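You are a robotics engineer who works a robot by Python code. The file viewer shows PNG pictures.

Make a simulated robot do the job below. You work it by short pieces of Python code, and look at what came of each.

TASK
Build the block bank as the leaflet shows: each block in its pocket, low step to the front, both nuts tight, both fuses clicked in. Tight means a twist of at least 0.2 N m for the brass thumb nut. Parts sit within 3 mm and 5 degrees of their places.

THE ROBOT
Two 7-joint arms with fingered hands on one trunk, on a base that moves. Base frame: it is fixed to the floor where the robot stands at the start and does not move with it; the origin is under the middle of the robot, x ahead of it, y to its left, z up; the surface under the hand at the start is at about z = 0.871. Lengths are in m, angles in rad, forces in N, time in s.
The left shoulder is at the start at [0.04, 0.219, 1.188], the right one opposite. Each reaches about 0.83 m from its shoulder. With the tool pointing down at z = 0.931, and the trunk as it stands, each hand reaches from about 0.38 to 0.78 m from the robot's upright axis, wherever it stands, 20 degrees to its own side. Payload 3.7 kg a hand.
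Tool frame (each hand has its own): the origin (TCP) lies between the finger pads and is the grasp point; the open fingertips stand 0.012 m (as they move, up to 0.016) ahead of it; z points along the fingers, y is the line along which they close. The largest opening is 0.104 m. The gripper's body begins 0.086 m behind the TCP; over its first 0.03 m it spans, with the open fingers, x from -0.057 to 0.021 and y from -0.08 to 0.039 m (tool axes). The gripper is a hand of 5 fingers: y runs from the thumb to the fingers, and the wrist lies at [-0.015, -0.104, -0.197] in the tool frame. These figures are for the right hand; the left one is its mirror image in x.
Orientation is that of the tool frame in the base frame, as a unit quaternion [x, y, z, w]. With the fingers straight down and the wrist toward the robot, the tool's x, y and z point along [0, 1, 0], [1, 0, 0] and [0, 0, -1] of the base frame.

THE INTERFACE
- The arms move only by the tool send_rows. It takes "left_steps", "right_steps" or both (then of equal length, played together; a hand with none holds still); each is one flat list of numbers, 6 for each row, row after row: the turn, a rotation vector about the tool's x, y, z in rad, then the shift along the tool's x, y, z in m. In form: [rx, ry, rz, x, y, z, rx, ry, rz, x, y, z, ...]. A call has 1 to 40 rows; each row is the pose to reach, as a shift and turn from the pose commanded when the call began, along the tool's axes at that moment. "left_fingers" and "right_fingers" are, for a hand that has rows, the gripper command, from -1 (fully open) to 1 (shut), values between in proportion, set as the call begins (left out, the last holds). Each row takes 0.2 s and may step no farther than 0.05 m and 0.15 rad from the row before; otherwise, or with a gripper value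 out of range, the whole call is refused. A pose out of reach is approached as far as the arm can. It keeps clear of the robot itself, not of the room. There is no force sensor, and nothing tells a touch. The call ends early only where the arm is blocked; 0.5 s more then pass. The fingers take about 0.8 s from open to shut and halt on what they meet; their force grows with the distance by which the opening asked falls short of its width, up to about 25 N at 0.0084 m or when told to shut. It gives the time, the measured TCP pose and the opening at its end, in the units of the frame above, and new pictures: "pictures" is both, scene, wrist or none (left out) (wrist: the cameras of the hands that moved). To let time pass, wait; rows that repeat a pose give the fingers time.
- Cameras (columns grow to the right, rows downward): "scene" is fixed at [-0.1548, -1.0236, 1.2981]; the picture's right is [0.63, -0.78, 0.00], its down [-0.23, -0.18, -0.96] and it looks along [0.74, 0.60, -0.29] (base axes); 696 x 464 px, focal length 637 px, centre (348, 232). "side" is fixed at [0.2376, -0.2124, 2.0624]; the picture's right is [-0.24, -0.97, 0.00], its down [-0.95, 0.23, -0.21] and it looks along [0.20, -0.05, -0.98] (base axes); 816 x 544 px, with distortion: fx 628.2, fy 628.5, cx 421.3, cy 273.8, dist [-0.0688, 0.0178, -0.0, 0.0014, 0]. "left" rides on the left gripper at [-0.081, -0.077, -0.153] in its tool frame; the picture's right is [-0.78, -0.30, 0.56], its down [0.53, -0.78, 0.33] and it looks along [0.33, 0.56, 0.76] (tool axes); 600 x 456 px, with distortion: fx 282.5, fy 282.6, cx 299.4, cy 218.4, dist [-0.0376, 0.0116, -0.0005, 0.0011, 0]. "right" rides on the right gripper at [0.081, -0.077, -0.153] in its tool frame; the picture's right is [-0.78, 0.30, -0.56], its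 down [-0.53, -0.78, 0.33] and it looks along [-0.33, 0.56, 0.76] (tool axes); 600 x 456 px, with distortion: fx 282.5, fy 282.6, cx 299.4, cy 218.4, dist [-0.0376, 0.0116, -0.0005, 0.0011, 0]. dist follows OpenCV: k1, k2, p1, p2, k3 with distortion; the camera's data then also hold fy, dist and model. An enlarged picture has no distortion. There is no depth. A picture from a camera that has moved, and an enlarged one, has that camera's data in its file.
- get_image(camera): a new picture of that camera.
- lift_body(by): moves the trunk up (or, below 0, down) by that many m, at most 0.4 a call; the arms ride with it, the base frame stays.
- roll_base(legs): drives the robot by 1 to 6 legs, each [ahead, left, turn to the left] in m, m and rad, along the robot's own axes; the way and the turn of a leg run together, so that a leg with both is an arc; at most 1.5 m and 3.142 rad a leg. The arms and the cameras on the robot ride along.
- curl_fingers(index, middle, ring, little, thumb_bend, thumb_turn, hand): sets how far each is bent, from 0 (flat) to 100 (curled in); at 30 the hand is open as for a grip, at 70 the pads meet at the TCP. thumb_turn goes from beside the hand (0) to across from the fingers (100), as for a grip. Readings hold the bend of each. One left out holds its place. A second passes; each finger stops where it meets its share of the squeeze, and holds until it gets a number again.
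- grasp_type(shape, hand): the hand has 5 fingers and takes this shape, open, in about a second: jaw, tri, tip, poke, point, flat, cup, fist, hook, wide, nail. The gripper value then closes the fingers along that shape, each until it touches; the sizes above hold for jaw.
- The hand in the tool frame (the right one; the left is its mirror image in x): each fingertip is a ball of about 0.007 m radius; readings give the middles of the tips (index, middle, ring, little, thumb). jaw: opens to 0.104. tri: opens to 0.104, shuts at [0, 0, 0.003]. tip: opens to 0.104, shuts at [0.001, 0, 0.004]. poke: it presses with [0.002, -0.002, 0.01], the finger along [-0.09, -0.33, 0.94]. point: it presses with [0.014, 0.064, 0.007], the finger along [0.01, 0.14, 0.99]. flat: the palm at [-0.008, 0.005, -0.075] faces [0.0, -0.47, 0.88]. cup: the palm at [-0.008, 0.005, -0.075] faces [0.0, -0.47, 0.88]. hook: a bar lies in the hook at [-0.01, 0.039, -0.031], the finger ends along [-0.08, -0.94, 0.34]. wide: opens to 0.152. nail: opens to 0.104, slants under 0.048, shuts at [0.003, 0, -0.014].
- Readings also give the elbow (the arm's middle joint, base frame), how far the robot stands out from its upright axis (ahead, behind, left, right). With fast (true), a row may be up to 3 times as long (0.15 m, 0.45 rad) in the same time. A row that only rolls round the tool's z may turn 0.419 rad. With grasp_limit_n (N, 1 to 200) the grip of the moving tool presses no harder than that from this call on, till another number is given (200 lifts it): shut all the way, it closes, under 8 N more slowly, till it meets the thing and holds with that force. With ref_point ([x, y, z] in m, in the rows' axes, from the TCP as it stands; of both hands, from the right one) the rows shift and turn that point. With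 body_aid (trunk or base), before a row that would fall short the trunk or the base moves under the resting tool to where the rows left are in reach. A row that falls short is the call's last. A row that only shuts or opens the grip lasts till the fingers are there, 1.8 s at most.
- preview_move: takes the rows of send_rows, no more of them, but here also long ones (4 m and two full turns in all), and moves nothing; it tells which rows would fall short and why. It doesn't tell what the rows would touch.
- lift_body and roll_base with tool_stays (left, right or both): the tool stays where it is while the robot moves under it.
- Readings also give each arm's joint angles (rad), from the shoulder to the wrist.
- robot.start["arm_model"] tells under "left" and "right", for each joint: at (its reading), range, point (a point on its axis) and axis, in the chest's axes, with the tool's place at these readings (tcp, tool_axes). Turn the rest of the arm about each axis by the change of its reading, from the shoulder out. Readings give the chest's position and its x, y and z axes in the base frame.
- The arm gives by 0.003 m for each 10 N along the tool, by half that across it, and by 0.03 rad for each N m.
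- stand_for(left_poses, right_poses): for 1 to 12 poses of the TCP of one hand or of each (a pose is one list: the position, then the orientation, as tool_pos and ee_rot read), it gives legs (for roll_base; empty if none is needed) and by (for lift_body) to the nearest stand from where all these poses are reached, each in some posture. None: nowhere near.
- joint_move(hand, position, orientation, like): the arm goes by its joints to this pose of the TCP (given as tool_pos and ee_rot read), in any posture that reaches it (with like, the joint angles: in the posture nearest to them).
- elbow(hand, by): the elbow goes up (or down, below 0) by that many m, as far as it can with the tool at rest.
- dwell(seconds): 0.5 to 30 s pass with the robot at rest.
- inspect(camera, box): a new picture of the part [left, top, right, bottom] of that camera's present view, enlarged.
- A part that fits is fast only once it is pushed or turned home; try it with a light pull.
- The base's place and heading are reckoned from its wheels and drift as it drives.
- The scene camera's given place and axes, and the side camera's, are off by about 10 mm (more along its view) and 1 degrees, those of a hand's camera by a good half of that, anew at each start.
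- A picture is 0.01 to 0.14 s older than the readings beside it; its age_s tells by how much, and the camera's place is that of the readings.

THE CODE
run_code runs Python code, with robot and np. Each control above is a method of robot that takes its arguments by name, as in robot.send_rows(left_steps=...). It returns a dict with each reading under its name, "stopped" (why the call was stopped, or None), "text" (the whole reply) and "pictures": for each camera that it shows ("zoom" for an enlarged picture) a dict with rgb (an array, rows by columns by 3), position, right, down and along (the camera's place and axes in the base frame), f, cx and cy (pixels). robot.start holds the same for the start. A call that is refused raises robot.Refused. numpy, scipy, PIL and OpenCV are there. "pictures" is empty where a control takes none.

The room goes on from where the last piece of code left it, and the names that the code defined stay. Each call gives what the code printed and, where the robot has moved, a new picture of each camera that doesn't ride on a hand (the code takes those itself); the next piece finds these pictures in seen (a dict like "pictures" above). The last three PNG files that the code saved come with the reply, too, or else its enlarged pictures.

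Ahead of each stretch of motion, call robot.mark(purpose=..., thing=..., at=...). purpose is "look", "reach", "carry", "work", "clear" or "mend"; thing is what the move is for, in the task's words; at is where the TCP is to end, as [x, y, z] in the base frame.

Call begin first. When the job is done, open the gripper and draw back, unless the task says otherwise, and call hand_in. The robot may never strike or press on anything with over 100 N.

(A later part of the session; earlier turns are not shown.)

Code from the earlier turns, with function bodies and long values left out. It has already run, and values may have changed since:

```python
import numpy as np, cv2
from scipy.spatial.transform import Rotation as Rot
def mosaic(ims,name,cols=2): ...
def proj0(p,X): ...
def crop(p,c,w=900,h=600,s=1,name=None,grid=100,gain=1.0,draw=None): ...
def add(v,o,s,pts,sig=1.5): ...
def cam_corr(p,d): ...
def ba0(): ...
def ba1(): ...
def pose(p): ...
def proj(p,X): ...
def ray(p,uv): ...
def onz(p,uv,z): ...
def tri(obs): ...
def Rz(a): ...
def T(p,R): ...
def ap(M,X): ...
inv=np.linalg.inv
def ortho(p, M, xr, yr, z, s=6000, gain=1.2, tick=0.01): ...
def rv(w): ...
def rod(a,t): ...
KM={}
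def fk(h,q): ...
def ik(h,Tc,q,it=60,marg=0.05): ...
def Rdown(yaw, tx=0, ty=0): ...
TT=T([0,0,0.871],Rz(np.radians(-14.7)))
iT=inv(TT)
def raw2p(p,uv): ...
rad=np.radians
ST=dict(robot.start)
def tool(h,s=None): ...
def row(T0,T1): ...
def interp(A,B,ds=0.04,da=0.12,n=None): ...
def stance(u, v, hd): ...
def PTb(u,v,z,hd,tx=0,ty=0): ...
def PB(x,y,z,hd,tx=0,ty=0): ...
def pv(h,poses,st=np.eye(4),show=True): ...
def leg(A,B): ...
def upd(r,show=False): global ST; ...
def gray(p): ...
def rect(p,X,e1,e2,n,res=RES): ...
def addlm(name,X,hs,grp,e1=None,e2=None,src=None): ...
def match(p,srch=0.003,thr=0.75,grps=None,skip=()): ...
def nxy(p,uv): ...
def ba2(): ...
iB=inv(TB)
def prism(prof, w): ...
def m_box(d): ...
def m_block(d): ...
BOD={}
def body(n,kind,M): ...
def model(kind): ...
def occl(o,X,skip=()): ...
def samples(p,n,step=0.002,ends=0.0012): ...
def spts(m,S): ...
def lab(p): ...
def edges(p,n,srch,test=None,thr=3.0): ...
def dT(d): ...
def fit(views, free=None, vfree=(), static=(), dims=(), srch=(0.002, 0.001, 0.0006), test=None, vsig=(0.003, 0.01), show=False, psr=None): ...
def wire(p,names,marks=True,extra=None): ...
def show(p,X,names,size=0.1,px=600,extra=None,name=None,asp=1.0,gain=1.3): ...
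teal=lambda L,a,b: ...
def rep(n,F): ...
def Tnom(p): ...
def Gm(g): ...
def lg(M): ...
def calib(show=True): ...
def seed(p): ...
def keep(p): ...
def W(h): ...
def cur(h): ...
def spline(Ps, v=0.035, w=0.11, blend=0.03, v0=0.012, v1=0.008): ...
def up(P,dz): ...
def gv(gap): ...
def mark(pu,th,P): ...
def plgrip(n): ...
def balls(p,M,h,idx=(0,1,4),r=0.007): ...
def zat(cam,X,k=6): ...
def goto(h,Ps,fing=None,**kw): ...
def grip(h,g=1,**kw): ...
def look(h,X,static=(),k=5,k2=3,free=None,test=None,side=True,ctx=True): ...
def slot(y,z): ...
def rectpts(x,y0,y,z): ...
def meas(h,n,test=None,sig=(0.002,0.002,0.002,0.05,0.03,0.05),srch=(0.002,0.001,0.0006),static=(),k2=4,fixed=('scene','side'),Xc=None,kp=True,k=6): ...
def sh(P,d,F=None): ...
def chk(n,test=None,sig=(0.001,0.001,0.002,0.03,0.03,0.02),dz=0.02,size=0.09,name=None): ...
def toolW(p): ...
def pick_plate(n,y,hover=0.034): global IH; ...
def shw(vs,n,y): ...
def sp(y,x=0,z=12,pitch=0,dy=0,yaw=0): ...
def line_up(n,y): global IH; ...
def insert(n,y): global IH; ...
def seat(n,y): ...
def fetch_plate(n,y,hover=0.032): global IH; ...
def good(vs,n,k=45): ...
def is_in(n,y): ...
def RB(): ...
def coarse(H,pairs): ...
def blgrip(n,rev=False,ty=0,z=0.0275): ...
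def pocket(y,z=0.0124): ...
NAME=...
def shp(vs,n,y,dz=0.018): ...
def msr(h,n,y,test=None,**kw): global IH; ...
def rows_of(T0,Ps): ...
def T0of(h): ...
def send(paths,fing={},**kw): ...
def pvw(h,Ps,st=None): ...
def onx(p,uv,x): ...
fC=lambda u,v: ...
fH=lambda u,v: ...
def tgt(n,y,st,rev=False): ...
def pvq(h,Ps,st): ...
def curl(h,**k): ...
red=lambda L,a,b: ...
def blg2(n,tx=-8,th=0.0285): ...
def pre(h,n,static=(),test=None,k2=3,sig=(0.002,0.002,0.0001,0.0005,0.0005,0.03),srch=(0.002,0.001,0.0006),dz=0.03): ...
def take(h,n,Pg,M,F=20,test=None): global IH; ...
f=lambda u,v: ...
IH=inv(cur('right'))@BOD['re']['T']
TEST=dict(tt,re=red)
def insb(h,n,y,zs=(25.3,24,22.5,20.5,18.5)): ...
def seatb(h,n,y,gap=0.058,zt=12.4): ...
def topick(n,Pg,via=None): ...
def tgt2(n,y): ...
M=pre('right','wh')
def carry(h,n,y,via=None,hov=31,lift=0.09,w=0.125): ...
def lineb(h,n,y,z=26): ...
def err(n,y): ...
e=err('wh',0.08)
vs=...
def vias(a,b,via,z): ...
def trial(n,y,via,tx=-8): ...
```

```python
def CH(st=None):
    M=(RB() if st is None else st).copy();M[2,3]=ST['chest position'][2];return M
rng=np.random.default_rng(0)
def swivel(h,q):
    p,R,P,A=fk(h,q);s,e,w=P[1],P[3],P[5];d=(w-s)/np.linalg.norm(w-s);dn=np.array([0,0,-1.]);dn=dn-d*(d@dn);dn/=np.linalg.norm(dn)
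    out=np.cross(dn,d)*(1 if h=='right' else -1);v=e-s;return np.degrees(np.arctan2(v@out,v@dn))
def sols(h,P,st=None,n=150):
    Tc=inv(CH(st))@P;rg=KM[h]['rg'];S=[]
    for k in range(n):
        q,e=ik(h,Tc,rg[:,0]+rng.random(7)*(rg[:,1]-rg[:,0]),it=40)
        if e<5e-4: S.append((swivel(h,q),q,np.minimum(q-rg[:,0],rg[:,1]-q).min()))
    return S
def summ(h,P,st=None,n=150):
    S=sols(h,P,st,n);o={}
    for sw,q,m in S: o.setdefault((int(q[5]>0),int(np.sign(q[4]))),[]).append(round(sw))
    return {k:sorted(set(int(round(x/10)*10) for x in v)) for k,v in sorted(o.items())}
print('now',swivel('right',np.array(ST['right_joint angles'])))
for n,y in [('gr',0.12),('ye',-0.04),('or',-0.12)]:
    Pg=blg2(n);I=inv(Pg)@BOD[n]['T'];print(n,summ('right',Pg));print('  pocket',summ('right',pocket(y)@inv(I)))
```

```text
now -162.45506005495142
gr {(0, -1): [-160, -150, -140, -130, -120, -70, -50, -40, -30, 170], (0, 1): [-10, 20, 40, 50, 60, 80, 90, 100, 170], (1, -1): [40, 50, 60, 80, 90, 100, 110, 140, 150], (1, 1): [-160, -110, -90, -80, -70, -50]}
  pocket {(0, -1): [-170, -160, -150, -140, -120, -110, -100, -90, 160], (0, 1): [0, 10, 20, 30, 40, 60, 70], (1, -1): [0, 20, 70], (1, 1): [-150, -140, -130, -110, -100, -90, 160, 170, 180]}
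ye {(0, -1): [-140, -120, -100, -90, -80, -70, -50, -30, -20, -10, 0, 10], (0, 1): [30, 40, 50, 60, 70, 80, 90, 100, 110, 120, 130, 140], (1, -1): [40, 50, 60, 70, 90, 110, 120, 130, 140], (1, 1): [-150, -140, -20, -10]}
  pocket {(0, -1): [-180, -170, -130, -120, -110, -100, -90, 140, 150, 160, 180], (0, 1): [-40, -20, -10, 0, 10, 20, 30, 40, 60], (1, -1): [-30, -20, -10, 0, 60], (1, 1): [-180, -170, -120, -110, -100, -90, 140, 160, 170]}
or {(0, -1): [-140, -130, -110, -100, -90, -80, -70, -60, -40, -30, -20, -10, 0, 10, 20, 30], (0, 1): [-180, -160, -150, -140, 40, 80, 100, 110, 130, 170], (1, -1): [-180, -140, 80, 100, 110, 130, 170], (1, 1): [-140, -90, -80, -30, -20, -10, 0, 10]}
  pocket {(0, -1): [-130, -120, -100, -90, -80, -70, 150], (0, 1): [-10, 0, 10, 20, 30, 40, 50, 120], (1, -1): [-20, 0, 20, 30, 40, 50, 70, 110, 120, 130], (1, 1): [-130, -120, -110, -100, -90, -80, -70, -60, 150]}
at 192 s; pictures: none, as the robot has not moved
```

```python
HP=np.array([[0,0,0.012],[0.009,0.045,0.01],[-0.009,0.045,0.01],[0,-0.045,0.01],[0,0.06,-0.03],[-0.05,0.03,-0.035],[0.1,-0.09,-0.16],[0.08,-0.06,-0.13],[-0.058,0.03,-0.09]])
def clear(h,q,st=None):
    p,R,P,A=fk(h,q);C=CH(st);hp=HP*([1,1,1] if h=='right' else [-1,1,1]);X=ap(iT@C,hp@R.T+p)
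    L=ap(iT@C,np.array([P[1]+(P[3]-P[1])*t for t in(0.5,1)]+[P[3]+(P[5]-P[3])*t for t in(0.33,0.66,1)]))
    def lf(X): # distance to the leaflet board
        s=np.clip((X[:,0]-0.777)*0.5+X[:,2]*0.866,0,0.305);return np.linalg.norm(X-np.c_[0.777+0.5*s,np.clip(X[:,1],-0.372,0.05),0.866*s],axis=1)
    return min(X[:,2].min(),L[:,2].min()-0.065),min(lf(X).min(),lf(L).min()-0.065),ap(iT@C,p)
q=np.array(ST['right_joint angles']);c=cur('right')
res=[]
for dz in (0.07,0.12):
    q0=q.copy()
    for P in interp(c,up(c,dz),0.01): q0,e=ik('right',inv(CH())@P,q0)
    for hz in (0.08,0.14):
        Pt=up(blg2('gr'),hz)
        for sw,q1,m in sols('right',Pt,n=120):
            if q1[5]<0 and q1[4]>0 and 10<sw<110:
                cl=[clear('right',q0+(q1-q0)*t) for t in np.linspace(0,1,25)];X=np.array([x[2] for x in cl]);d=(X[-1]-X[0])/np.linalg.norm(X[-1]-X[0])
                res.append((dz,hz,round(sw),round(m,2),round(min(x[0] for x in cl),3),round(min(x[1] for x in cl),3),round(np.linalg.norm(np.cross(X-X[0],d),axis=1).max(),3),np.round(q1,2),np.round(q0,2)))
for r in sorted(res,key=lambda r:r[:3])[::3]: print(r)
```

```text
(0.07, 0.08, 27, np.float64(0.39), np.float64(-0.107), np.float64(0.119), np.float64(0.239), array([ 0.28,  0.71,  0.44,  1.87,  0.42, -1.61,  0.27]), array([ 0.05,  2.37, -2.08,  1.88,  1.54,  0.96,  0.76]))
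(0.07, 0.08, 45, np.float64(0.52), np.float64(-0.102), np.float64(0.119), np.float64(0.227), array([ 0.14,  0.94,  0.34,  1.87,  0.59, -1.48,  0.51]), array([ 0.05,  2.37, -2.08,  1.88,  1.54,  0.96,  0.76]))
(0.07, 0.08, 68, np.float64(0.65), np.float64(-0.087), np.float64(0.119), np.float64(0.203), array([-0.06,  1.23,  0.27,  1.87,  0.77, -1.28,  0.76]), array([ 0.05,  2.37, -2.08,  1.88,  1.54,  0.96,  0.76]))
(0.07, 0.08, 88, np.float64(0.05), np.float64(-0.124), np.float64(0.094), np.float64(0.239), array([ 2.49,  1.64, -2.51,  1.87,  0.88, -1.06,  0.99]), array([ 0.05,  2.37, -2.08,  1.88,  1.54,  0.96,  0.76]))
(0.07, 0.08, 89, np.float64(0.4), np.float64(-0.078), np.float64(0.119), np.float64(0.196), array([-0.75,  1.5 ,  0.72,  1.87,  0.88, -1.05,  1.  ]), array([ 0.05,  2.37, -2.08,  1.88,  1.54,  0.96,  0.76]))
(0.07, 0.08, 91, np.float64(0.46), np.float64(-0.104), np.float64(0.089), np.float64(0.213), array([ 2.05,  1.62, -2.11,  1.87,  0.89, -1.03,  1.01]), array([ 0.05,  2.37, -2.08,  1.88,  1.54,  0.96,  0.76]))
(0.07, 0.08, 91, np.float64(0.39), np.float64(-0.107), np.float64(0.09), np.float64(0.217), array([ 2.12,  1.62, -2.18,  1.87,  0.89, -1.03,  1.01]), array([ 0.05,  2.37, -2.08,  1.88,  1.54,  0.96,  0.76]))
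(0.07, 0.08, 92, np.float64(0.65), np.float64(-0.087), np.float64(0.087), np.float64(0.193), array([ 1.7 ,  1.61, -1.77,  1.87,  0.9 , -1.01,  1.03]), array([ 0.05,  2.37, -2.08,  1.88,  1.54,  0.96,  0.76]))
(0.07, 0.08, 92, np.float64(0.65), np.float64(-0.093), np.float64(0.087), np.float64(0.2), array([ 1.84,  1.62, -1.9 ,  1.87,  0.89, -1.02,  1.02]), array([ 0.05,  2.37, -2.08,  1.88,  1.54,  0.96,  0.76]))
(0.07, 0.08, 93, np.float64(0.65), np.float64(-0.076), np.float64(0.087), np.float64(0.18), array([ 1.43,  1.61, -1.51,  1.87,  0.9 , -1.  ,  1.04]), array([ 0.05,  2.37, -2.08,  1.88,  1.54,  0.96,  0.76]))
(0.07, 0.08, 98, np.float64(0.65), np.float64(-0.046), np.float64(0.089), np.float64(0.148), array([ 0.42,  1.65, -0.56,  1.87,  0.92, -0.94,  1.1 ]), array([ 0.05,  2.37, -2.08,  1.88,  1.54,  0.96,  0.76]))
(0.07, 0.14, 43, np.float64(0.39), np.float64(-0.086), np.float64(0.126), np.float64(0.239), array([ 0.31,  1.02,  0.31,  1.86,  0.66, -1.62,  0.5 ]), array([ 0.05,  2.37, -2.08,  1.88,  1.54,  0.96,  0.76]))
(0.07, 0.14, 75, np.float64(0.65), np.float64(-0.057), np.float64(0.108), np.float64(0.201), array([-0.1 ,  1.44,  0.34,  1.86,  0.94, -1.28,  0.82]), array([ 0.05,  2.37, -2.08,  1.88,  1.54,  0.96,  0.76]))
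(0.07, 0.14, 83, np.float64(0.3), np.float64(-0.104), np.float64(0.095), np.float64(0.241), array([ 2.42,  1.62, -2.27,  1.86,  0.99, -1.19,  0.89]), array([ 0.05,  2.37, -2.08,  1.88,  1.54,  0.96,  0.76]))
(0.07, 0.14, 84, np.float64(0.21), np.float64(-0.067), np.float64(0.124), np.float64(0.228), array([-0.94,  1.53,  1.08,  1.86,  1.  , -1.18,  0.89]), array([ 0.05,  2.37, -2.08,  1.88,  1.54,  0.96,  0.76]))
(0.07, 0.14, 86, np.float64(0.65), np.float64(-0.054), np.float64(0.084), np.float64(0.185), array([ 1.32,  1.61, -1.21,  1.86,  1.02, -1.15,  0.92]), array([ 0.05,  2.37, -2.08,  1.88,  1.54,  0.96,  0.76]))
(0.12, 0.08, 13, np.float64(0.33), np.float64(-0.096), np.float64(0.119), np.float64(0.238), array([ 0.39,  0.55,  0.53,  1.87,  0.27, -1.68,  0.09]), array([-0.02,  2.47, -2.08,  1.87,  1.44,  1.02,  0.9 ]))
(0.12, 0.08, 43, np.float64(0.51), np.float64(-0.093), np.float64(0.119), np.float64(0.226), array([ 0.16,  0.92,  0.35,  1.87,  0.58, -1.5 ,  0.48]), array([-0.02,  2.47, -2.08,  1.87,  1.44,  1.02,  0.9 ]))
(0.12, 0.08, 59, np.float64(0.65), np.float64(-0.084), np.float64(0.119), np.float64(0.212), array([ 0.02,  1.12,  0.29,  1.87,  0.71, -1.36,  0.67]), array([-0.02,  2.47, -2.08,  1.87,  1.44,  1.02,  0.9 ]))
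(0.12, 0.08, 83, np.float64(0.65), np.float64(-0.065), np.float64(0.114), np.float64(0.188), array([-0.33,  1.43,  0.37,  1.87,  0.85, -1.12,  0.93]), array([-0.02,  2.47, -2.08,  1.87,  1.44,  1.02,  0.9 ]))
(0.12, 0.08, 88, np.float64(0.06), np.float64(-0.123), np.float64(0.09), np.float64(0.259), array([ 2.48,  1.64, -2.5 ,  1.87,  0.88, -1.06,  0.99]), array([-0.02,  2.47, -2.08,  1.87,  1.44,  1.02,  0.9 ]))
(0.12, 0.08, 91, np.float64(0.53), np.float64(-0.095), np.float64(0.087), np.float64(0.225), array([ 1.97,  1.62, -2.03,  1.87,  0.89, -1.02,  1.02]), array([-0.02,  2.47, -2.08,  1.87,  1.44,  1.02,  0.9 ]))
(0.12, 0.08, 92, np.float64(0.57), np.float64(-0.092), np.float64(0.086), np.float64(0.223), array([ 1.93,  1.62, -1.99,  1.87,  0.89, -1.02,  1.02]), array([-0.02,  2.47, -2.08,  1.87,  1.44,  1.02,  0.9 ]))
(0.12, 0.08, 93, np.float64(0.65), np.float64(-0.075), np.float64(0.082), np.float64(0.204), array([ 1.62,  1.61, -1.7 ,  1.87,  0.9 , -1.01,  1.03]), array([-0.02,  2.47, -2.08,  1.87,  1.44,  1.02,  0.9 ]))
(0.12, 0.08, 94, np.float64(0.65), np.float64(-0.055), np.float64(0.077), np.float64(0.182), array([ 1.2 ,  1.61, -1.29,  1.87,  0.9 , -0.99,  1.04]), array([-0.02,  2.47, -2.08,  1.87,  1.44,  1.02,  0.9 ]))
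(0.12, 0.08, 94, np.float64(0.65), np.float64(-0.053), np.float64(0.076), np.float64(0.18), array([ 1.15,  1.62, -1.24,  1.87,  0.9 , -0.99,  1.05]), array([-0.02,  2.47, -2.08,  1.87,  1.44,  1.02,  0.9 ]))
(0.12, 0.08, 95, np.float64(0.65), np.float64(-0.048), np.float64(0.077), np.float64(0.174), array([ 1.01,  1.62, -1.11,  1.87,  0.9 , -0.99,  1.05]), array([-0.02,  2.47, -2.08,  1.87,  1.44,  1.02,  0.9 ]))
(0.12, 0.14, 44, np.float64(0.4), np.float64(-0.073), np.float64(0.116), np.float64(0.237), array([ 0.3 ,  1.03,  0.3 ,  1.86,  0.67, -1.61,  0.51]), array([-0.02,  2.47, -2.08,  1.87,  1.44,  1.02,  0.9 ]))
(0.12, 0.14, 81, np.float64(0.05), np.float64(-0.116), np.float64(0.098), np.float64(0.279), array([ 2.69,  1.64, -2.52,  1.86,  0.98, -1.21,  0.87]), array([-0.02,  2.47, -2.08,  1.87,  1.44,  1.02,  0.9 ]))
(0.12, 0.14, 82, np.float64(0.23), np.float64(-0.105), np.float64(0.094), np.float64(0.265), array([ 2.49,  1.62, -2.34,  1.86,  0.99, -1.2 ,  0.88]), array([-0.02,  2.47, -2.08,  1.87,  1.44,  1.02,  0.9 ]))
(0.12, 0.14, 84, np.float64(0.61), np.float64(-0.081), np.float64(0.088), np.float64(0.238), array([ 2.1 ,  1.61, -1.96,  1.86,  1.  , -1.18,  0.9 ]), array([-0.02,  2.47, -2.08,  1.87,  1.44,  1.02,  0.9 ]))
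(0.12, 0.14, 87, np.float64(0.65), np.float64(-0.034), np.float64(0.076), np.float64(0.19), array([ 1.18,  1.61, -1.08,  1.86,  1.02, -1.15,  0.92]), array([-0.02,  2.47, -2.08,  1.87,  1.44,  1.02,  0.9 ]))
at 192 s; pictures: none, as the robot has not moved
```

```python
Pg=blg2('gr');a=up(cur('right'),0.062);b=up(Pg,0.075);ok=False
for via in [[(0.62,-0.2,0.3,15),(0.66,-0.03,0.7,20)],[(0.62,-0.2,0.3,20),(0.66,-0.03,0.7,30)],[(0.6,-0.12,0.4,25)]]:
    path=spline([cur('right'),a]+vias(a,b,via,a[2,3]+0.015)+[b,up(Pg,0.02)],blend=0.04,w=0.125)
    if pvw('right',path): ok=True;break
if ok:
    mark('reach','green block',Pg);send({'right':path});print(ST['right_joint angles'],ST['right_elbow'],swivel('right',np.array(ST['right_joint angles'])))
    M=pre('right','gr',static=['pu','ye']);mosaic(chk('wh',dz=0.04,size=0.12),'b.png')
```

```text
every row is in reach
right t 197.2 meas-cmd mm [-0.1 -2.   0.6] mrad [1. 1. 2.] gap 0.0582
[0.449, 1.611, -0.749, 1.866, 0.742, -0.846, 1.237] [0.3904, -0.2722, 1.1956] 102.69807390087146
scene/gr:183/232 side/gr:23/109
part moved [-0.0693  0.0236  0.0493 -0.0056  0.0242  1.5647]
right/gr:161/207 right/pu:187/219 right/ye:147/182
right marks 15 med mm 0.09
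tool vs cmd [-1.0404  1.1666  0.1936  1.9582  2.7902 -2.3853]
scene/wh:143/175 side/wh:141/195
wh [-0.43 80.42 12.12] [ 0.16  0.09 -0.35]
at 197 s; pictures: scene, side, a.png, b.png
```

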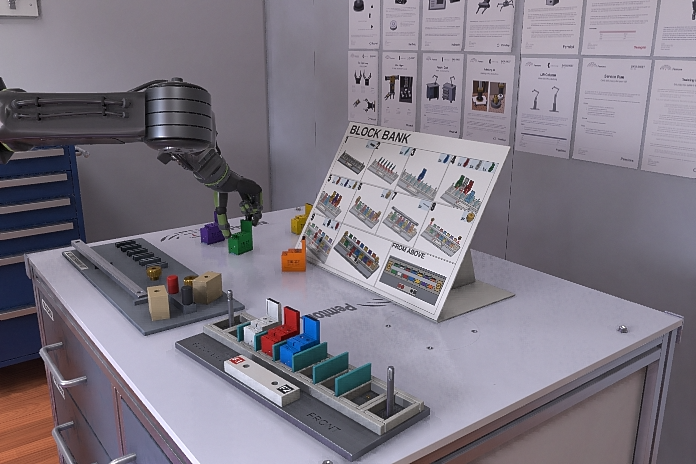

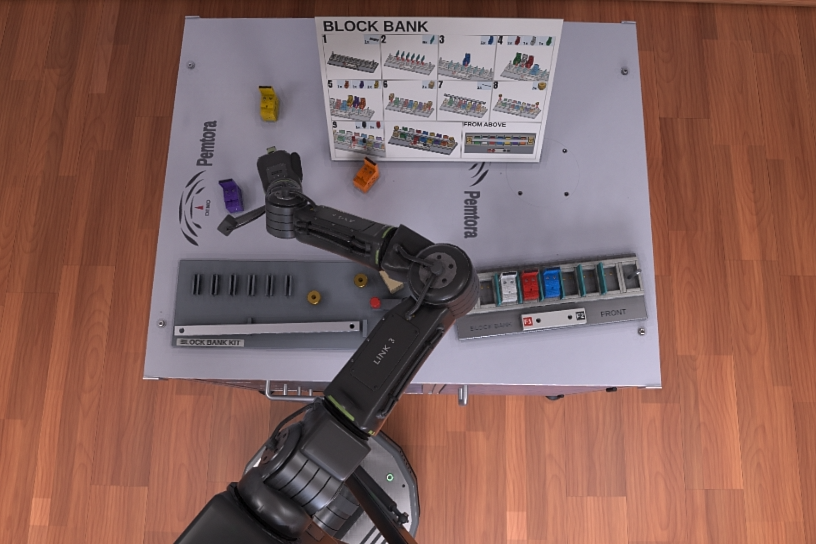

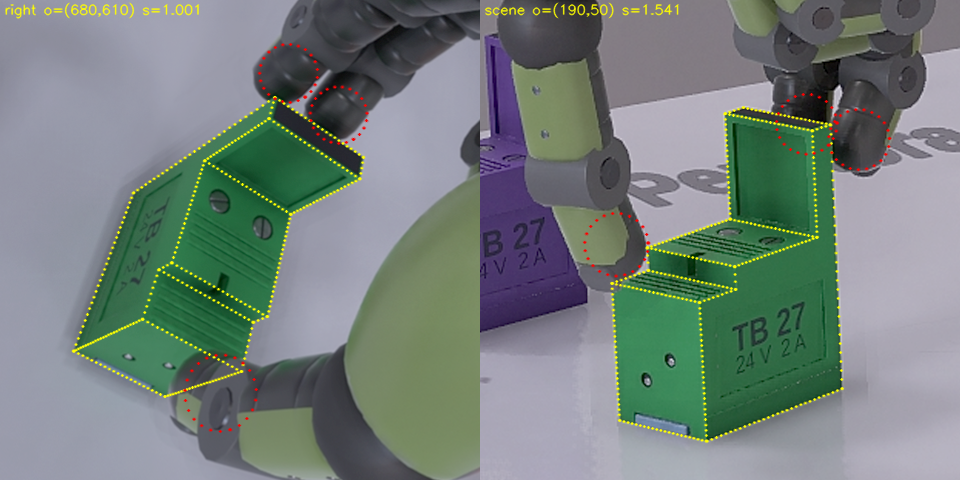

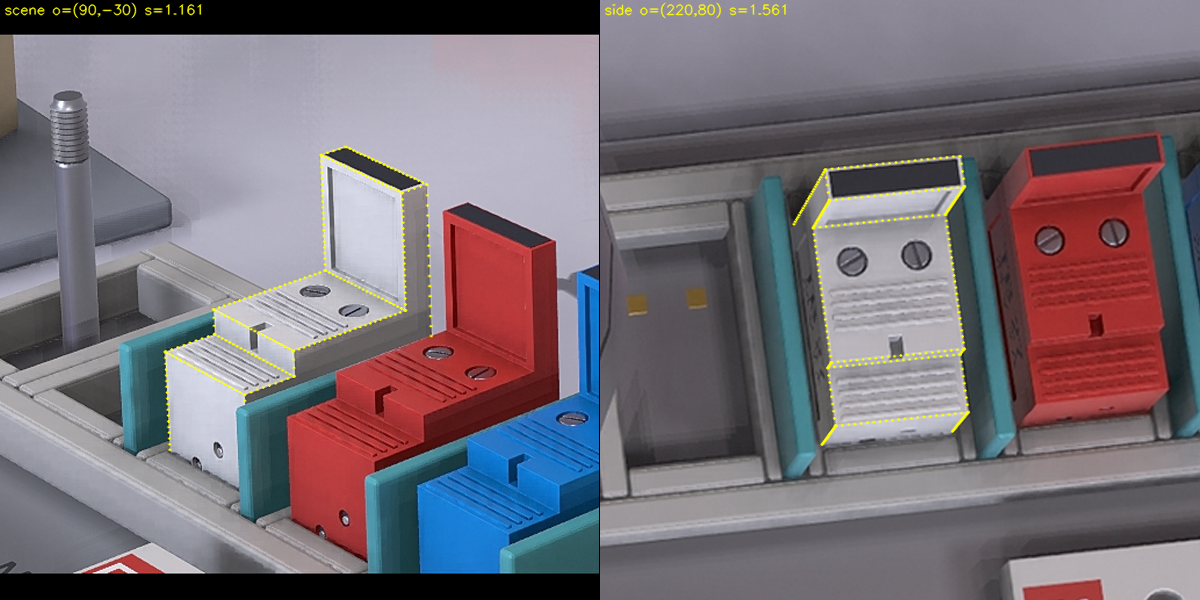

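```python
def tgt3(n,y,tx=-8):
    Pg=blg2(n,tx);I=inv(Pg)@BOD[n]['T'];Pp=pocket(y)@inv(I)
    return [up(Pg,0.07),Pg,up(Pg,0.09),up(Pp,0.078),Pp,up(Pp,0.065)]
g=tgt3('gr',0.12)[1:]
print(pvq('right',g,RB()))
for s in [('ye',-0.04),('pu',-0.08),('or',-0.12)]: print(s,pvq('right',g+tgt3(*s),RB()))
```

```text
row 3, 4, 5 (row 3: joint 2; short by 0.154 
('ye', -0.04) row 3, 4, 5, 6, 7, 8 (row 3: joint 2; short by 0.154 
('pu', -0.08) row 3, 4, 5, 6, 9 (row 3: joint 2; short by 0.154 
('or', -0.12) row 3, 4, 5, 6 (row 3: joint 2; short by 0.154
at 197 s; pictures: scene, side
```

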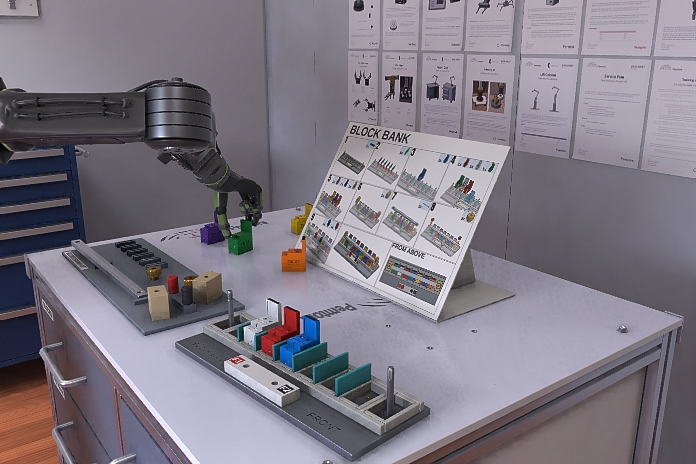

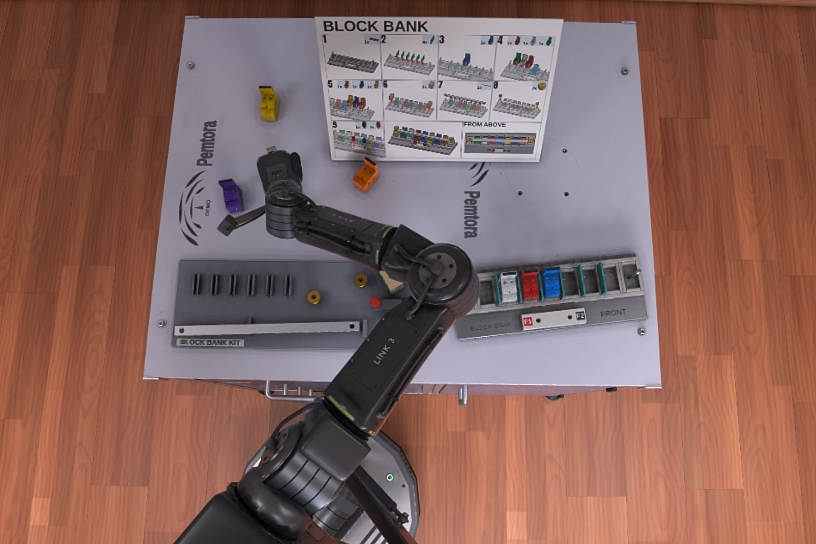

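```python
r=upd(robot.elbow(hand='right',by=-0.12));print(ST['t'],ST['right_joint angles'],ST['right_elbow'],swivel('right',np.array(ST['right_joint angles'])),lg(inv(cur('right'))@W('right'))*1000)
print(pvq('right',g,RB()))
for s in [('ye',-0.04),('pu',-0.08),('or',-0.12)]: print(s,pvq('right',g+tgt3(*s),RB()))
```

```text
200.4 [0.782, 1.604, -1.058, 1.869, 0.754, -0.864, 1.211] [0.3873, -0.2761, 1.188] 101.20796930722747 [-2.0271  0.019  -0.5593  0.7538  1.3524 -1.8352]
row 3, 4, 5 (row 3: joint 2; short by 0.155 
('ye', -0.04) row 3, 4, 5, 6, 7, 8 (row 3: joint 2; short by 0.155 
('pu', -0.08) row 3, 4, 5, 6 (row 3: joint 2; short by 0.155 
('or', -0.12) row 3, 4, 5, 6 (row 3: joint 2; short by 0.155
at 200 s; pictures: scene, side
```

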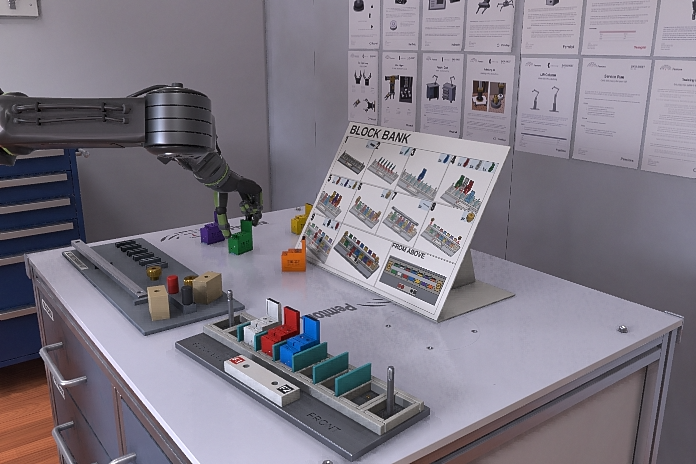

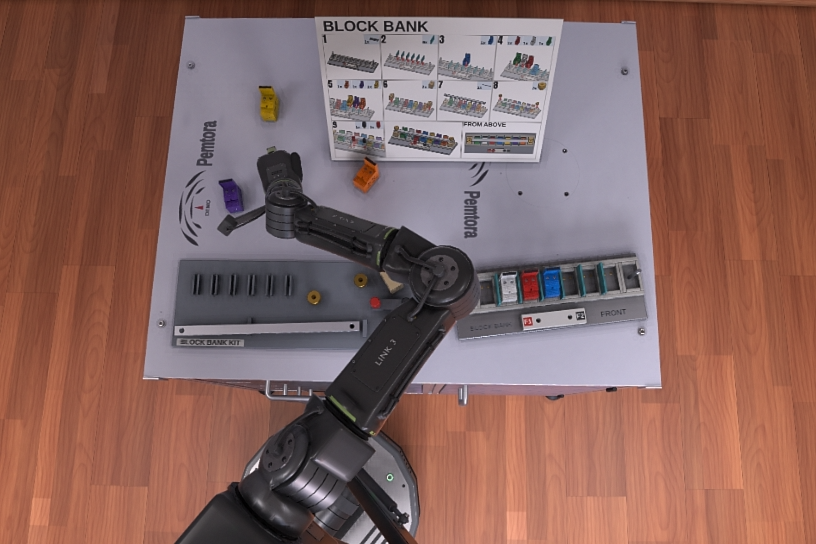

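```python
HP0=HP.copy();HP=np.r_[HP0,[[x,y,0.037] for x in(-0.014,0.014) for y in(-0.028,0.02)]]
q=np.array(ST['right_joint angles']);c=cur('right');Pg=blg2('gr');I=inv(Pg)@BOD['gr']['T']
q0=q.copy()
for P in interp(c,up(Pg,0.11),0.005): q0,e=ik('right',inv(CH())@P,q0)
print(q0,swivel('right',q0))
res=[]
for name,Pt in [('pocket',sp(0.12,0,125)@inv(I))]:
    for sw,q1,m in sols('right',Pt,n=200):
        if q1[5]<0 and q1[4]>0 and -10<sw<110:
            cl=[clear('right',q0+(q1-q0)*t) for t in np.linspace(0,1,25)];X=np.array([x[2] for x in cl]);d=(X[-1]-X[0])/np.linalg.norm(X[-1]-X[0])
            res.append((name,round(sw),round(float(m),2),round(float(min(x[0] for x in cl)),3),round(float(min(x[1] for x in cl)),3),round(float(np.linalg.norm(np.cross(X-X[0],d),axis=1).max()),3),np.round(q1,2),np.round(ap(iT@CH(),fk('right',q1)[2][3]),2)))
for r in sorted(res,key=lambda r:r[:2]): print(r)
```

```text
[ 0.9099  1.6288 -0.9084  1.8696  0.9775 -1.0565  0.9851] 91.4900304054751
('pocket', 14, 0.06, 0.025, 0.128, 0.115, array([-0.51,  0.54,  2.01,  2.04,  1.05, -1.95, -0.31]), array([ 0.25, -0.21,  0.09]))
('pocket', 14, 0.05, 0.025, 0.128, 0.116, array([-0.5 ,  0.54,  2.01,  2.04,  1.04, -1.96, -0.32]), array([ 0.25, -0.21,  0.09]))
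('pocket', 14, 0.06, 0.025, 0.128, 0.115, array([-0.51,  0.54,  2.01,  2.04,  1.05, -1.95, -0.31]), array([ 0.25, -0.21,  0.09]))
('pocket', 15, 0.06, 0.025, 0.128, 0.115, array([-0.51,  0.54,  2.01,  2.04,  1.05, -1.94, -0.31]), array([ 0.25, -0.21,  0.09]))
('pocket', 15, 0.07, 0.025, 0.128, 0.115, array([-0.51,  0.54,  2.  ,  2.04,  1.06, -1.94, -0.31]), array([ 0.25, -0.21,  0.09]))
('pocket', 15, 0.06, 0.025, 0.128, 0.115, array([-0.51,  0.54,  2.01,  2.04,  1.05, -1.94, -0.31]), array([ 0.25, -0.21,  0.09]))
('pocket', 16, 0.08, 0.026, 0.128, 0.114, array([-0.53,  0.53,  2.  ,  2.04,  1.07, -1.93, -0.3 ]), array([ 0.25, -0.21,  0.09]))
('pocket', 19, 0.12, 0.028, 0.128, 0.11, array([-0.57,  0.51,  2.  ,  2.04,  1.1 , -1.89, -0.28]), array([ 0.24, -0.22,  0.1 ]))
('pocket', 21, 0.15, 0.029, 0.128, 0.109, array([-0.61,  0.5 ,  1.99,  2.04,  1.12, -1.86, -0.26]), array([ 0.23, -0.22,  0.1 ]))
('pocket', 22, 0.16, 0.03, 0.128, 0.108, array([-0.62,  0.5 ,  1.99,  2.04,  1.13, -1.85, -0.26]), array([ 0.23, -0.22,  0.1 ]))
('pocket', 27, 0.24, 0.033, 0.128, 0.107, array([-0.7 ,  0.47,  1.97,  2.04,  1.18, -1.77, -0.22]), array([ 0.21, -0.23,  0.11]))
('pocket', 27, 0.23, 0.033, 0.128, 0.107, array([-0.69,  0.47,  1.97,  2.04,  1.18, -1.77, -0.23]), array([ 0.21, -0.23,  0.11]))
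('pocket', 28, 0.25, 0.034, 0.128, 0.107, array([-0.71,  0.46,  1.97,  2.04,  1.19, -1.76, -0.22]), array([ 0.2 , -0.23,  0.11]))
('pocket', 30, 0.28, 0.035, 0.128, 0.107, array([-0.75,  0.45,  1.96,  2.04,  1.21, -1.72, -0.21]), array([ 0.2 , -0.24,  0.12]))
('pocket', 36, 0.32, 0.038, 0.128, 0.11, array([-0.83,  0.42,  1.93,  2.04,  1.27, -1.64, -0.18]), array([ 0.18, -0.25,  0.13]))
('pocket', 40, 0.27, 0.04, 0.128, 0.113, array([-0.88,  0.4 ,  1.92,  2.04,  1.29, -1.59, -0.16]), array([ 0.17, -0.25,  0.14]))
('pocket', 51, 0.11, 0.045, 0.128, 0.129, array([-1.05,  0.35,  1.87,  2.04,  1.38, -1.42, -0.12]), array([ 0.14, -0.27,  0.17]))
('pocket', 54, 0.06, 0.044, 0.128, 0.135, array([-1.1 ,  0.33,  1.85,  2.04,  1.41, -1.37, -0.11]), array([ 0.13, -0.27,  0.19]))
('pocket', 54, 0.06, 0.045, 0.128, 0.135, array([-1.09,  0.34,  1.85,  2.04,  1.41, -1.37, -0.11]), array([ 0.13, -0.27,  0.19]))
('pocket', 55, 0.05, 0.043, 0.128, 0.136, array([-1.1 ,  0.33,  1.85,  2.04,  1.41, -1.36, -0.11]), array([ 0.13, -0.27,  0.19]))
('pocket', 55, 0.05, 0.043, 0.128, 0.136, array([-1.1 ,  0.33,  1.85,  2.04,  1.41, -1.36, -0.11]), array([ 0.13, -0.27,  0.19]))
('pocket', 55, 0.06, 0.044, 0.128, 0.135, array([-1.1 ,  0.33,  1.85,  2.04,  1.41, -1.37, -0.11]), array([ 0.13, -0.27,  0.19]))
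('pocket', 55, 0.05, 0.043, 0.128, 0.136, array([-1.1 ,  0.33,  1.85,  2.04,  1.41, -1.36, -0.11]), array([ 0.13, -0.27,  0.19]))
('pocket', 55, 0.05, 0.043, 0.128, 0.136, array([-1.1 ,  0.33,  1.85,  2.04,  1.41, -1.36, -0.11]), array([ 0.13, -0.27,  0.19]))
('pocket', 55, 0.05, 0.043, 0.128, 0.136, array([-1.1 ,  0.33,  1.85,  2.04,  1.41, -1.36, -0.11]), array([ 0.13, -0.27,  0.19]))
('pocket', 55, 0.05, 0.043, 0.128, 0.136, array([-1.1 ,  0.33,  1.85,  2.04,  1.41, -1.36, -0.11]), array([ 0.13, -0.27,  0.19]))
('pocket', 55, 0.05, 0.043, 0.128, 0.136, array([-1.1 ,  0.33,  1.85,  2.04,  1.42, -1.36, -0.11]), array([ 0.13, -0.27,  0.19]))
('pocket', 55, 0.05, 0.043, 0.128, 0.136, array([-1.1 ,  0.33,  1.85,  2.04,  1.41, -1.36, -0.11]), array([ 0.13, -0.27,  0.19]))
at 200 s; pictures: none, as the robot has not moved
```

```python
def search(h,start,a,b,end,cands,first=3):
    good_=[]
    for via,dz in cands:
        P=start+[a]+vias(a,b,via,a[2,3]+dz)+[b]+end
        r=pvq(h,P,RB())
        if r=='ok':
            good_.append((via,dz));print('ok',via,dz)
            if len(good_)>=first: break
    if not good_: print('none',r)
    return good_
Pp=pocket(0.12)@inv(I)
cands=[([(u,v,0.5,dy)],dz) for dz in (0.0,0.06) for u in (0.64,0.70) for v in(-0.08,-0.18) for dy in(0,-20,20,-40)]
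gd=search('right',[Pg],up(Pg,0.085),up(Pp,0.078),[Pp],cands,6)
```

```text
ok [(0.64, -0.08, 0.5, 20)] 0.0
ok [(0.64, -0.18, 0.5, 0)] 0.0
ok [(0.64, -0.18, 0.5, 20)] 0.0
ok [(0.7, -0.08, 0.5, 0)] 0.0
ok [(0.7, -0.08, 0.5, 20)] 0.0
ok [(0.7, -0.18, 0.5, 0)] 0.0
at 200 s; pictures: scene, side
```

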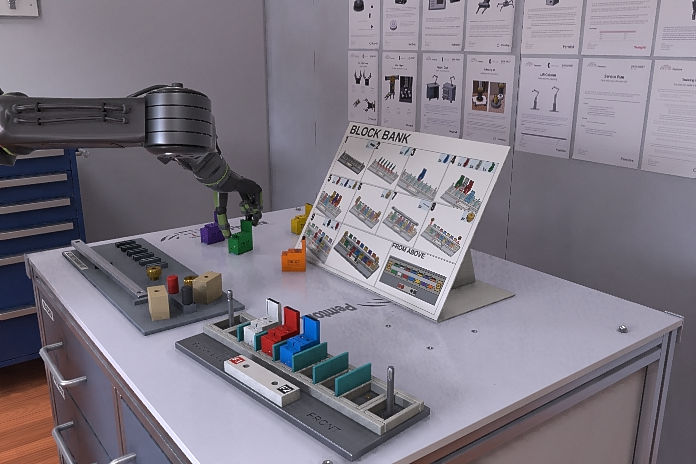

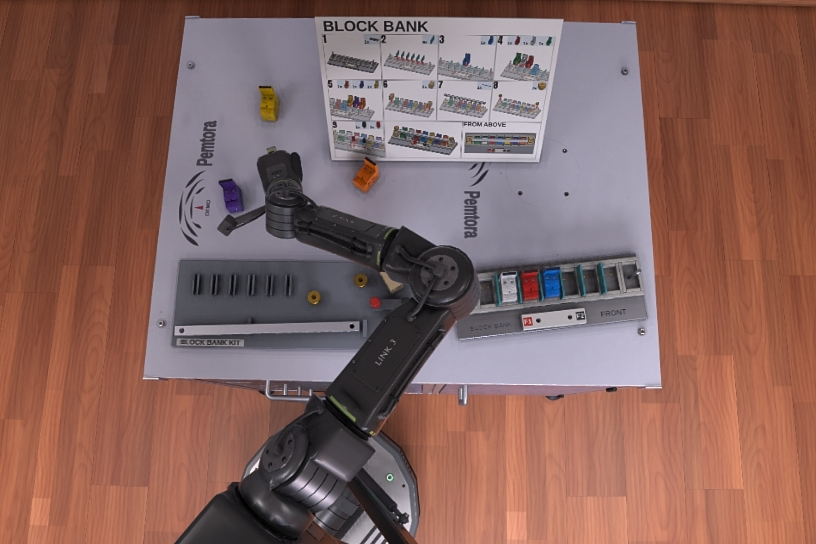

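```python
M=pre('right','gr',static=['pu','ye'])
take('right','gr',blg2('gr'),M)
def carry(h,n,y,cands=([],),hov=31,lift=0.09,w=0.125,msr_=True):
    c=cur(h);Ph=sp(y,0,hov)@inv(IH);b=sp(y,0,lift*1000)@inv(IH);a=up(c,lift-0.005)
    for via in cands:
        path=spline([c,a]+vias(a,b,via,b[2,3])+[b,Ph],blend=0.04,w=w)
        if len(path)<=39 and pvw(h,path+[pocket(y)@inv(IH)]): break
    else: print('NO PATH');return None
    print(via,len(path));mark('carry',NAME[n],pocket(y)@inv(IH));send({h:path});print(ST[h+'_joint angles'],ST[h+'_elbow'])
    if msr_: return msr(h,n,y,TEST,srch=(0.004,0.002,0.001,0.0006))
vs=carry('right','gr',0.12,[[(0.66,-0.16,0.5,8)],[(0.68,-0.16,0.5,15)],[(0.70,-0.18,0.5,0)]])
```

```text
scene/gr:181/231 side/gr:21/108
part moved [0.0053 0.0132 0.0059 0.0069 0.0193 0.5157]
right/gr:162/205 right/pu:190/218 right/ye:146/182
right marks 15 med mm 0.06
tool vs cmd [-1.1304  1.1457  0.2058  2.3151  2.0995 -2.4552]
right t 201.2 meas-cmd mm [ 1.1 -2.1 -1. ] mrad [ 1.  1. -0.] gap 0.0582
right t 202.3 meas-cmd mm [ 0.8 -1.2 -1.1] mrad [ 1.  1. -0.] gap 0.042
[[0.0077, 0.0269, 0.0043], [-0.0085, 0.0274, 0.0031], [-0.025, -0.0068, -0.0587], [-0.0354, -0.0086, -0.0638], [-0.0001, -0.0294, 0.0025]]
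scene/gr:165/224 side/gr:24/92
part moved [  0.5746   1.1756  -0.3056  -7.2549 -14.4329 -13.7479]
right/gr:121/201
right marks 15 med mm 0.19
gr [-0.68 -5.09 35.06] [179.89  -7.17  90.49]
every row is in reach
[(0.66, -0.16, 0.5, 8)] 21
right t 207.5 meas-cmd mm [-1.8 -1.7 -2. ] mrad [ 1.  3. -2.] gap 0.0381
[0.204, 2.342, -2.066, 2.016, 1.679, 0.836, 0.487] [0.2899, -0.2519, 1.3921]
right/pl1:18/33 right/pl2:60/70 right/pl3:35/43 right/pl4:26/31 right/pl5:3/4 right/pl6:0/1
right marks 49 med mm 0.06
right/gr:186/212 scene/gr:147/177 side/gr:63/128
gr [ -1.41 119.4   30.43] [ 0.15 -0.82 -0.33]
gr [-0.04 -4.92 35.37] [179.96  -6.07  90.68]
at 208 s; pictures: scene, side, a.png
```

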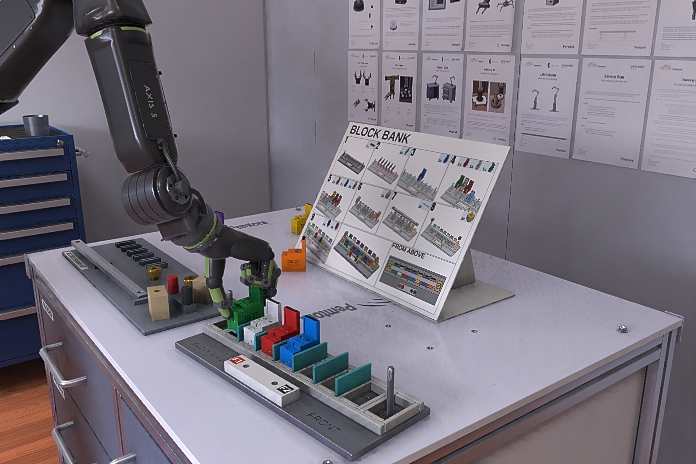

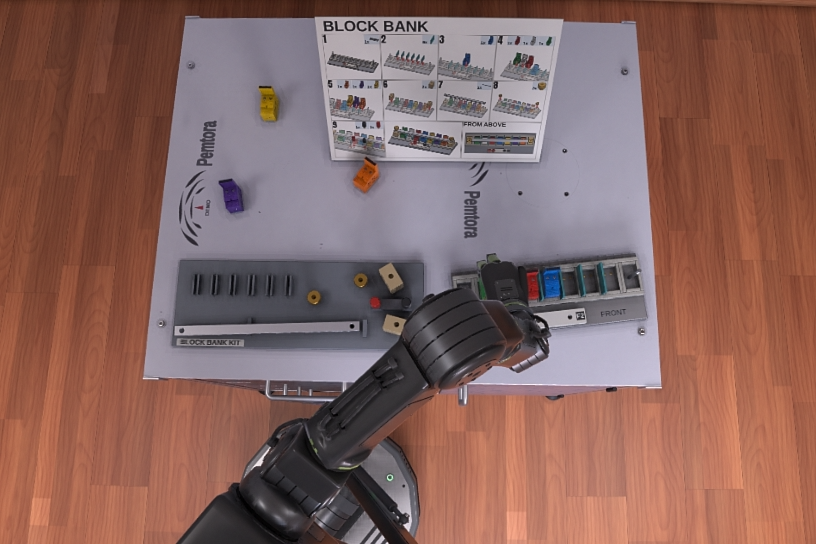

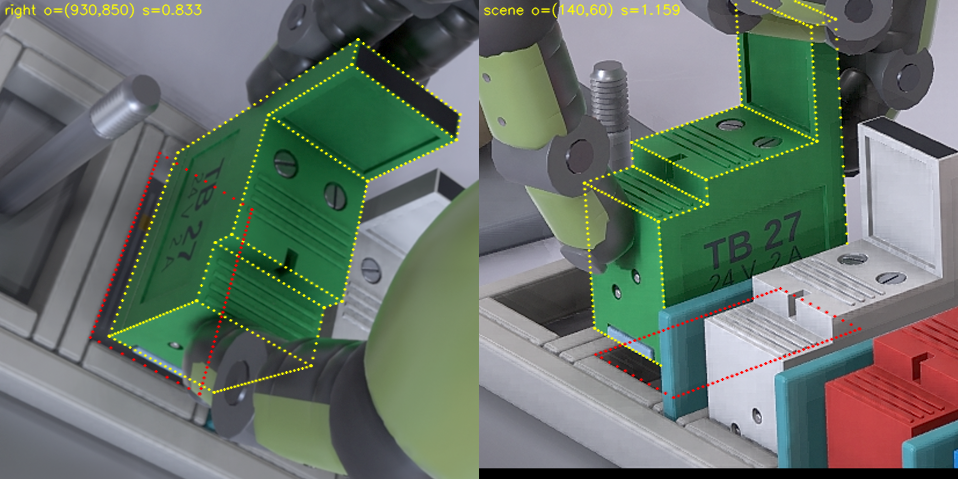

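```python
def putin(h,n,y):
    vs=lineb(h,n,y);e=err(n,y)
    if good(vs,n) and np.abs(e[:2]).max()<1.3 and np.abs(e[3:]).max()<1.6:
        vs=insb(h,n,y);e=err(n,y);ok=e[2]<20.5 and np.abs(e[3:5]).max()<2;print('in' if ok else 'NOT IN');return ok
    print('not lined up');return False
if putin('right','gr',0.12):
    seatb('right','gr',0.12,zt=12.8)
    Pg=blg2('ye');a=up(cur('right'),0.062);b=up(Pg,0.075)
    cands=[([(0.62,-0.2,0.3,d1),(u,-0.0,0.7,d2)],0.015) for u in(0.68,0.72) for d1,d2 in[(15,20),(20,30),(10,15),(25,40)]]
    gd=search('right',[],a,b,[Pg],cands,8)
```

```text
right t 208.5 meas-cmd mm [-1.4 -0.8  0.6] mrad [-1. -3.  0.] gap 0.0381
right/pl1:21/34 right/pl2:50/61 right/pl3:25/42 right/pl4:30/33 right/pl5:4/6
right marks 47 med mm 0.06
right/gr:184/211 scene/gr:135/168 side/gr:54/90
gr [  0.6  120.22  26.18] [-0.18 -0.47  0.15]
gr [-0.06 -4.9  35.36] [179.92  -6.04  90.7 ]
right t 209.8 meas-cmd mm [ 0.6 -1.4 -1.2] mrad [ 2. -6.  2.] gap 0.0381
right/pl1:11/23 right/pl2:27/38 right/pl3:27/41 right/pl4:31/34 right/pl5:1/1 right/pl6:12/23
right marks 45 med mm 0.06
right/gr:156/176 scene/gr:120/151 side/gr:36/73
gr [  0.14 120.02  18.33] [ 0.23 -0.15  0.19]
gr [-0.11 -4.86 35.51] [179.89  -5.93  90.64]
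in
right t 210.6 meas-cmd mm [ 0.1 -1.1  0.7] mrad [ 2. -7.  1.] gap 0.0381
right t 211.9 meas-cmd mm [ 0.1 -1.1  0.5] mrad [ 2. -7.  1.] gap 0.0579
ok [(0.62, -0.2, 0.3, 20), (0.68, -0.0, 0.7, 30)] 0.015
at 212 s; pictures: scene, side, a.png
```

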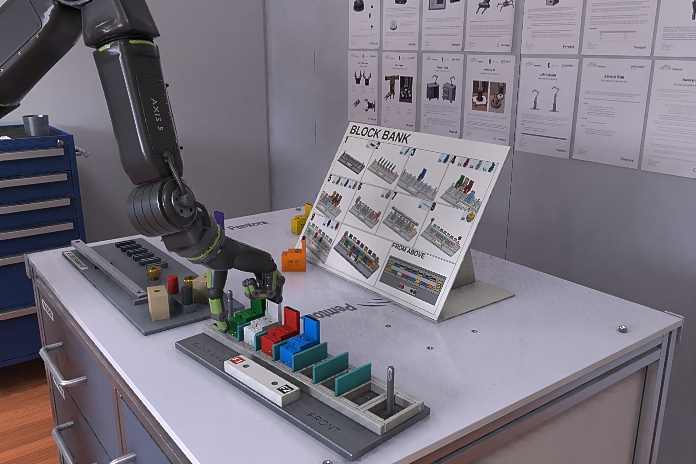

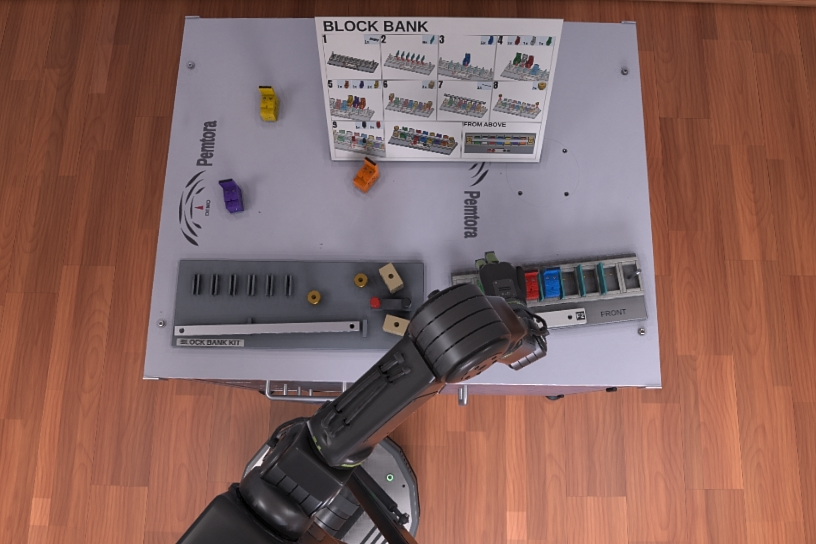

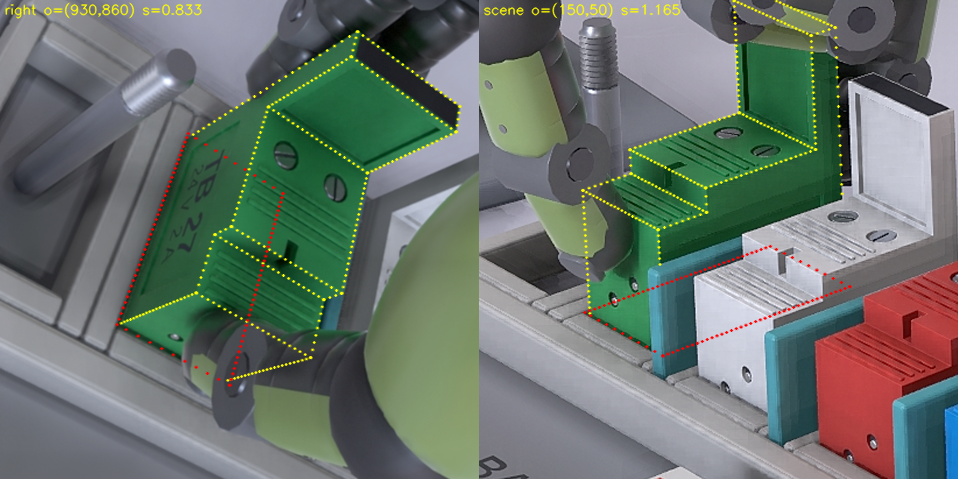

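```python
for st in [(0,-0.06,-55),(0,-0.09,-60),(0,-0.11,-50),(0,-0.12,-40)]:
    S=stance(*st);print(st,[(n,pvq('left',tgt3(n,y,tx),S)) for n,y,tx in [('or',-0.12,-8),('pu',-0.08,-8),('ye',-0.04,-8),('ye',-0.04,-12)]])
a=up(cur('right'),0.062)
for n,y in [('ye',-0.04),('pu',-0.08),('or',-0.12)]:
    Pg=blg2(n);b=up(Pg,0.075);I=inv(Pg)@BOD[n]['T'];Pp=pocket(y)@inv(I);k=0;tot=0
    for v1 in [(0.62,-0.2,0.3,20),(0.62,-0.18,0.3,30),(0.6,-0.15,0.3,40)]:
        for v2 in [(0.66,-0.03,0.7,25),(0.64,0.0,0.7,40),(0.68,0.03,0.7,30)]:
            r=pvq('right',[a]+vias(a,b,[v1,v2],a[2,3]+0.015)+[b,Pg,up(Pg,0.085)]+vias(up(Pg,0.085),up(Pp,0.078),[(0.68,0.0,0.3,10),(0.66,-0.2,0.6,10)][(n=='or'):],a[2,3]+0.02)+[up(Pp,0.078),Pp],RB());print(n,v1,v2,r[:40])
```

```text
(0, -0.06, -55) [('or', 'ok'), ('pu', 'ok'), ('ye', 'ok'), ('ye', 'ok')]
(0, -0.09, -60) [('or', 'ok'), ('pu', 'ok'), ('ye', 'ok'), ('ye', 'ok')]
(0, -0.11, -50) [('or', 'ok'), ('pu', 'ok'), ('ye', 'ok'), ('ye', 'ok')]
(0, -0.12, -40) [('or', 'ok'), ('pu', 'ok'), ('ye', 'ok'), ('ye', 'ok')]
ye (0.62, -0.2, 0.3, 20) (0.66, -0.03, 0.7, 25) row 4, 5, 6 (row 4: joint 2, 5; short by
ye (0.62, -0.2, 0.3, 20) (0.64, 0.0, 0.7, 40) ok
ye (0.62, -0.2, 0.3, 20) (0.68, 0.03, 0.7, 30) row 5, 6 (row 5: joint 1; short by 0.055
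ye (0.62, -0.18, 0.3, 30) (0.66, -0.03, 0.7, 25) row 4, 5, 6 (row 4: joint 2, 5; short by
ye (0.62, -0.18, 0.3, 30) (0.64, 0.0, 0.7, 40) ok
ye (0.62, -0.18, 0.3, 30) (0.68, 0.03, 0.7, 30) ok
ye (0.6, -0.15, 0.3, 40) (0.66, -0.03, 0.7, 25) row 4, 5, 6 (row 4: joint 2, 5; short by
ye (0.6, -0.15, 0.3, 40) (0.64, 0.0, 0.7, 40) ok
ye (0.6, -0.15, 0.3, 40) (0.68, 0.03, 0.7, 30) ok
pu (0.62, -0.2, 0.3, 20) (0.66, -0.03, 0.7, 25) row 4, 5, 6, 7, 9 (row 4: joint 2, 5; sh
pu (0.62, -0.2, 0.3, 20) (0.64, 0.0, 0.7, 40) ok
pu (0.62, -0.2, 0.3, 20) (0.68, 0.03, 0.7, 30) ok
pu (0.62, -0.18, 0.3, 30) (0.66, -0.03, 0.7, 25) ok
pu (0.62, -0.18, 0.3, 30) (0.64, 0.0, 0.7, 40) ok
pu (0.62, -0.18, 0.3, 30) (0.68, 0.03, 0.7, 30) ok
pu (0.6, -0.15, 0.3, 40) (0.66, -0.03, 0.7, 25) row 4, 5, 6, 7, 9 (row 4: joint 2, 5; sh
pu (0.6, -0.15, 0.3, 40) (0.64, 0.0, 0.7, 40) ok
pu (0.6, -0.15, 0.3, 40) (0.68, 0.03, 0.7, 30) ok
or (0.62, -0.2, 0.3, 20) (0.66, -0.03, 0.7, 25) row 3, 4, 5, 6, 7 (row 3: joint 2, 5; sh
or (0.62, -0.2, 0.3, 20) (0.64, 0.0, 0.7, 40) row 4, 5, 6, 7 (row 4: joint 2, 5; short
or (0.62, -0.2, 0.3, 20) (0.68, 0.03, 0.7, 30) row 3, 4, 5, 6, 7 (row 3: joint 2, 5; sh
or (0.62, -0.18, 0.3, 30) (0.66, -0.03, 0.7, 25) row 3, 4, 5, 6, 7 (row 3: joint 2, 5; sh
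or (0.62, -0.18, 0.3, 30) (0.64, 0.0, 0.7, 40) row 4, 5, 6, 7 (row 4: joint 2, 5; short
or (0.62, -0.18, 0.3, 30) (0.68, 0.03, 0.7, 30) row 3, 4, 5, 6, 7 (row 3: joint 2, 5; sh
or (0.6, -0.15, 0.3, 40) (0.66, -0.03, 0.7, 25) row 3, 4, 5, 6, 7 (row 3: joint 2, 5; sh
or (0.6, -0.15, 0.3, 40) (0.64, 0.0, 0.7, 40) row 4, 5, 6, 7 (row 4: joint 2, 5; short
or (0.6, -0.15, 0.3, 40) (0.68, 0.03, 0.7, 30) row 3, 4, 5, 6, 7 (row 3: joint 2, 5; sh
at 212 s; pictures: scene, side
```

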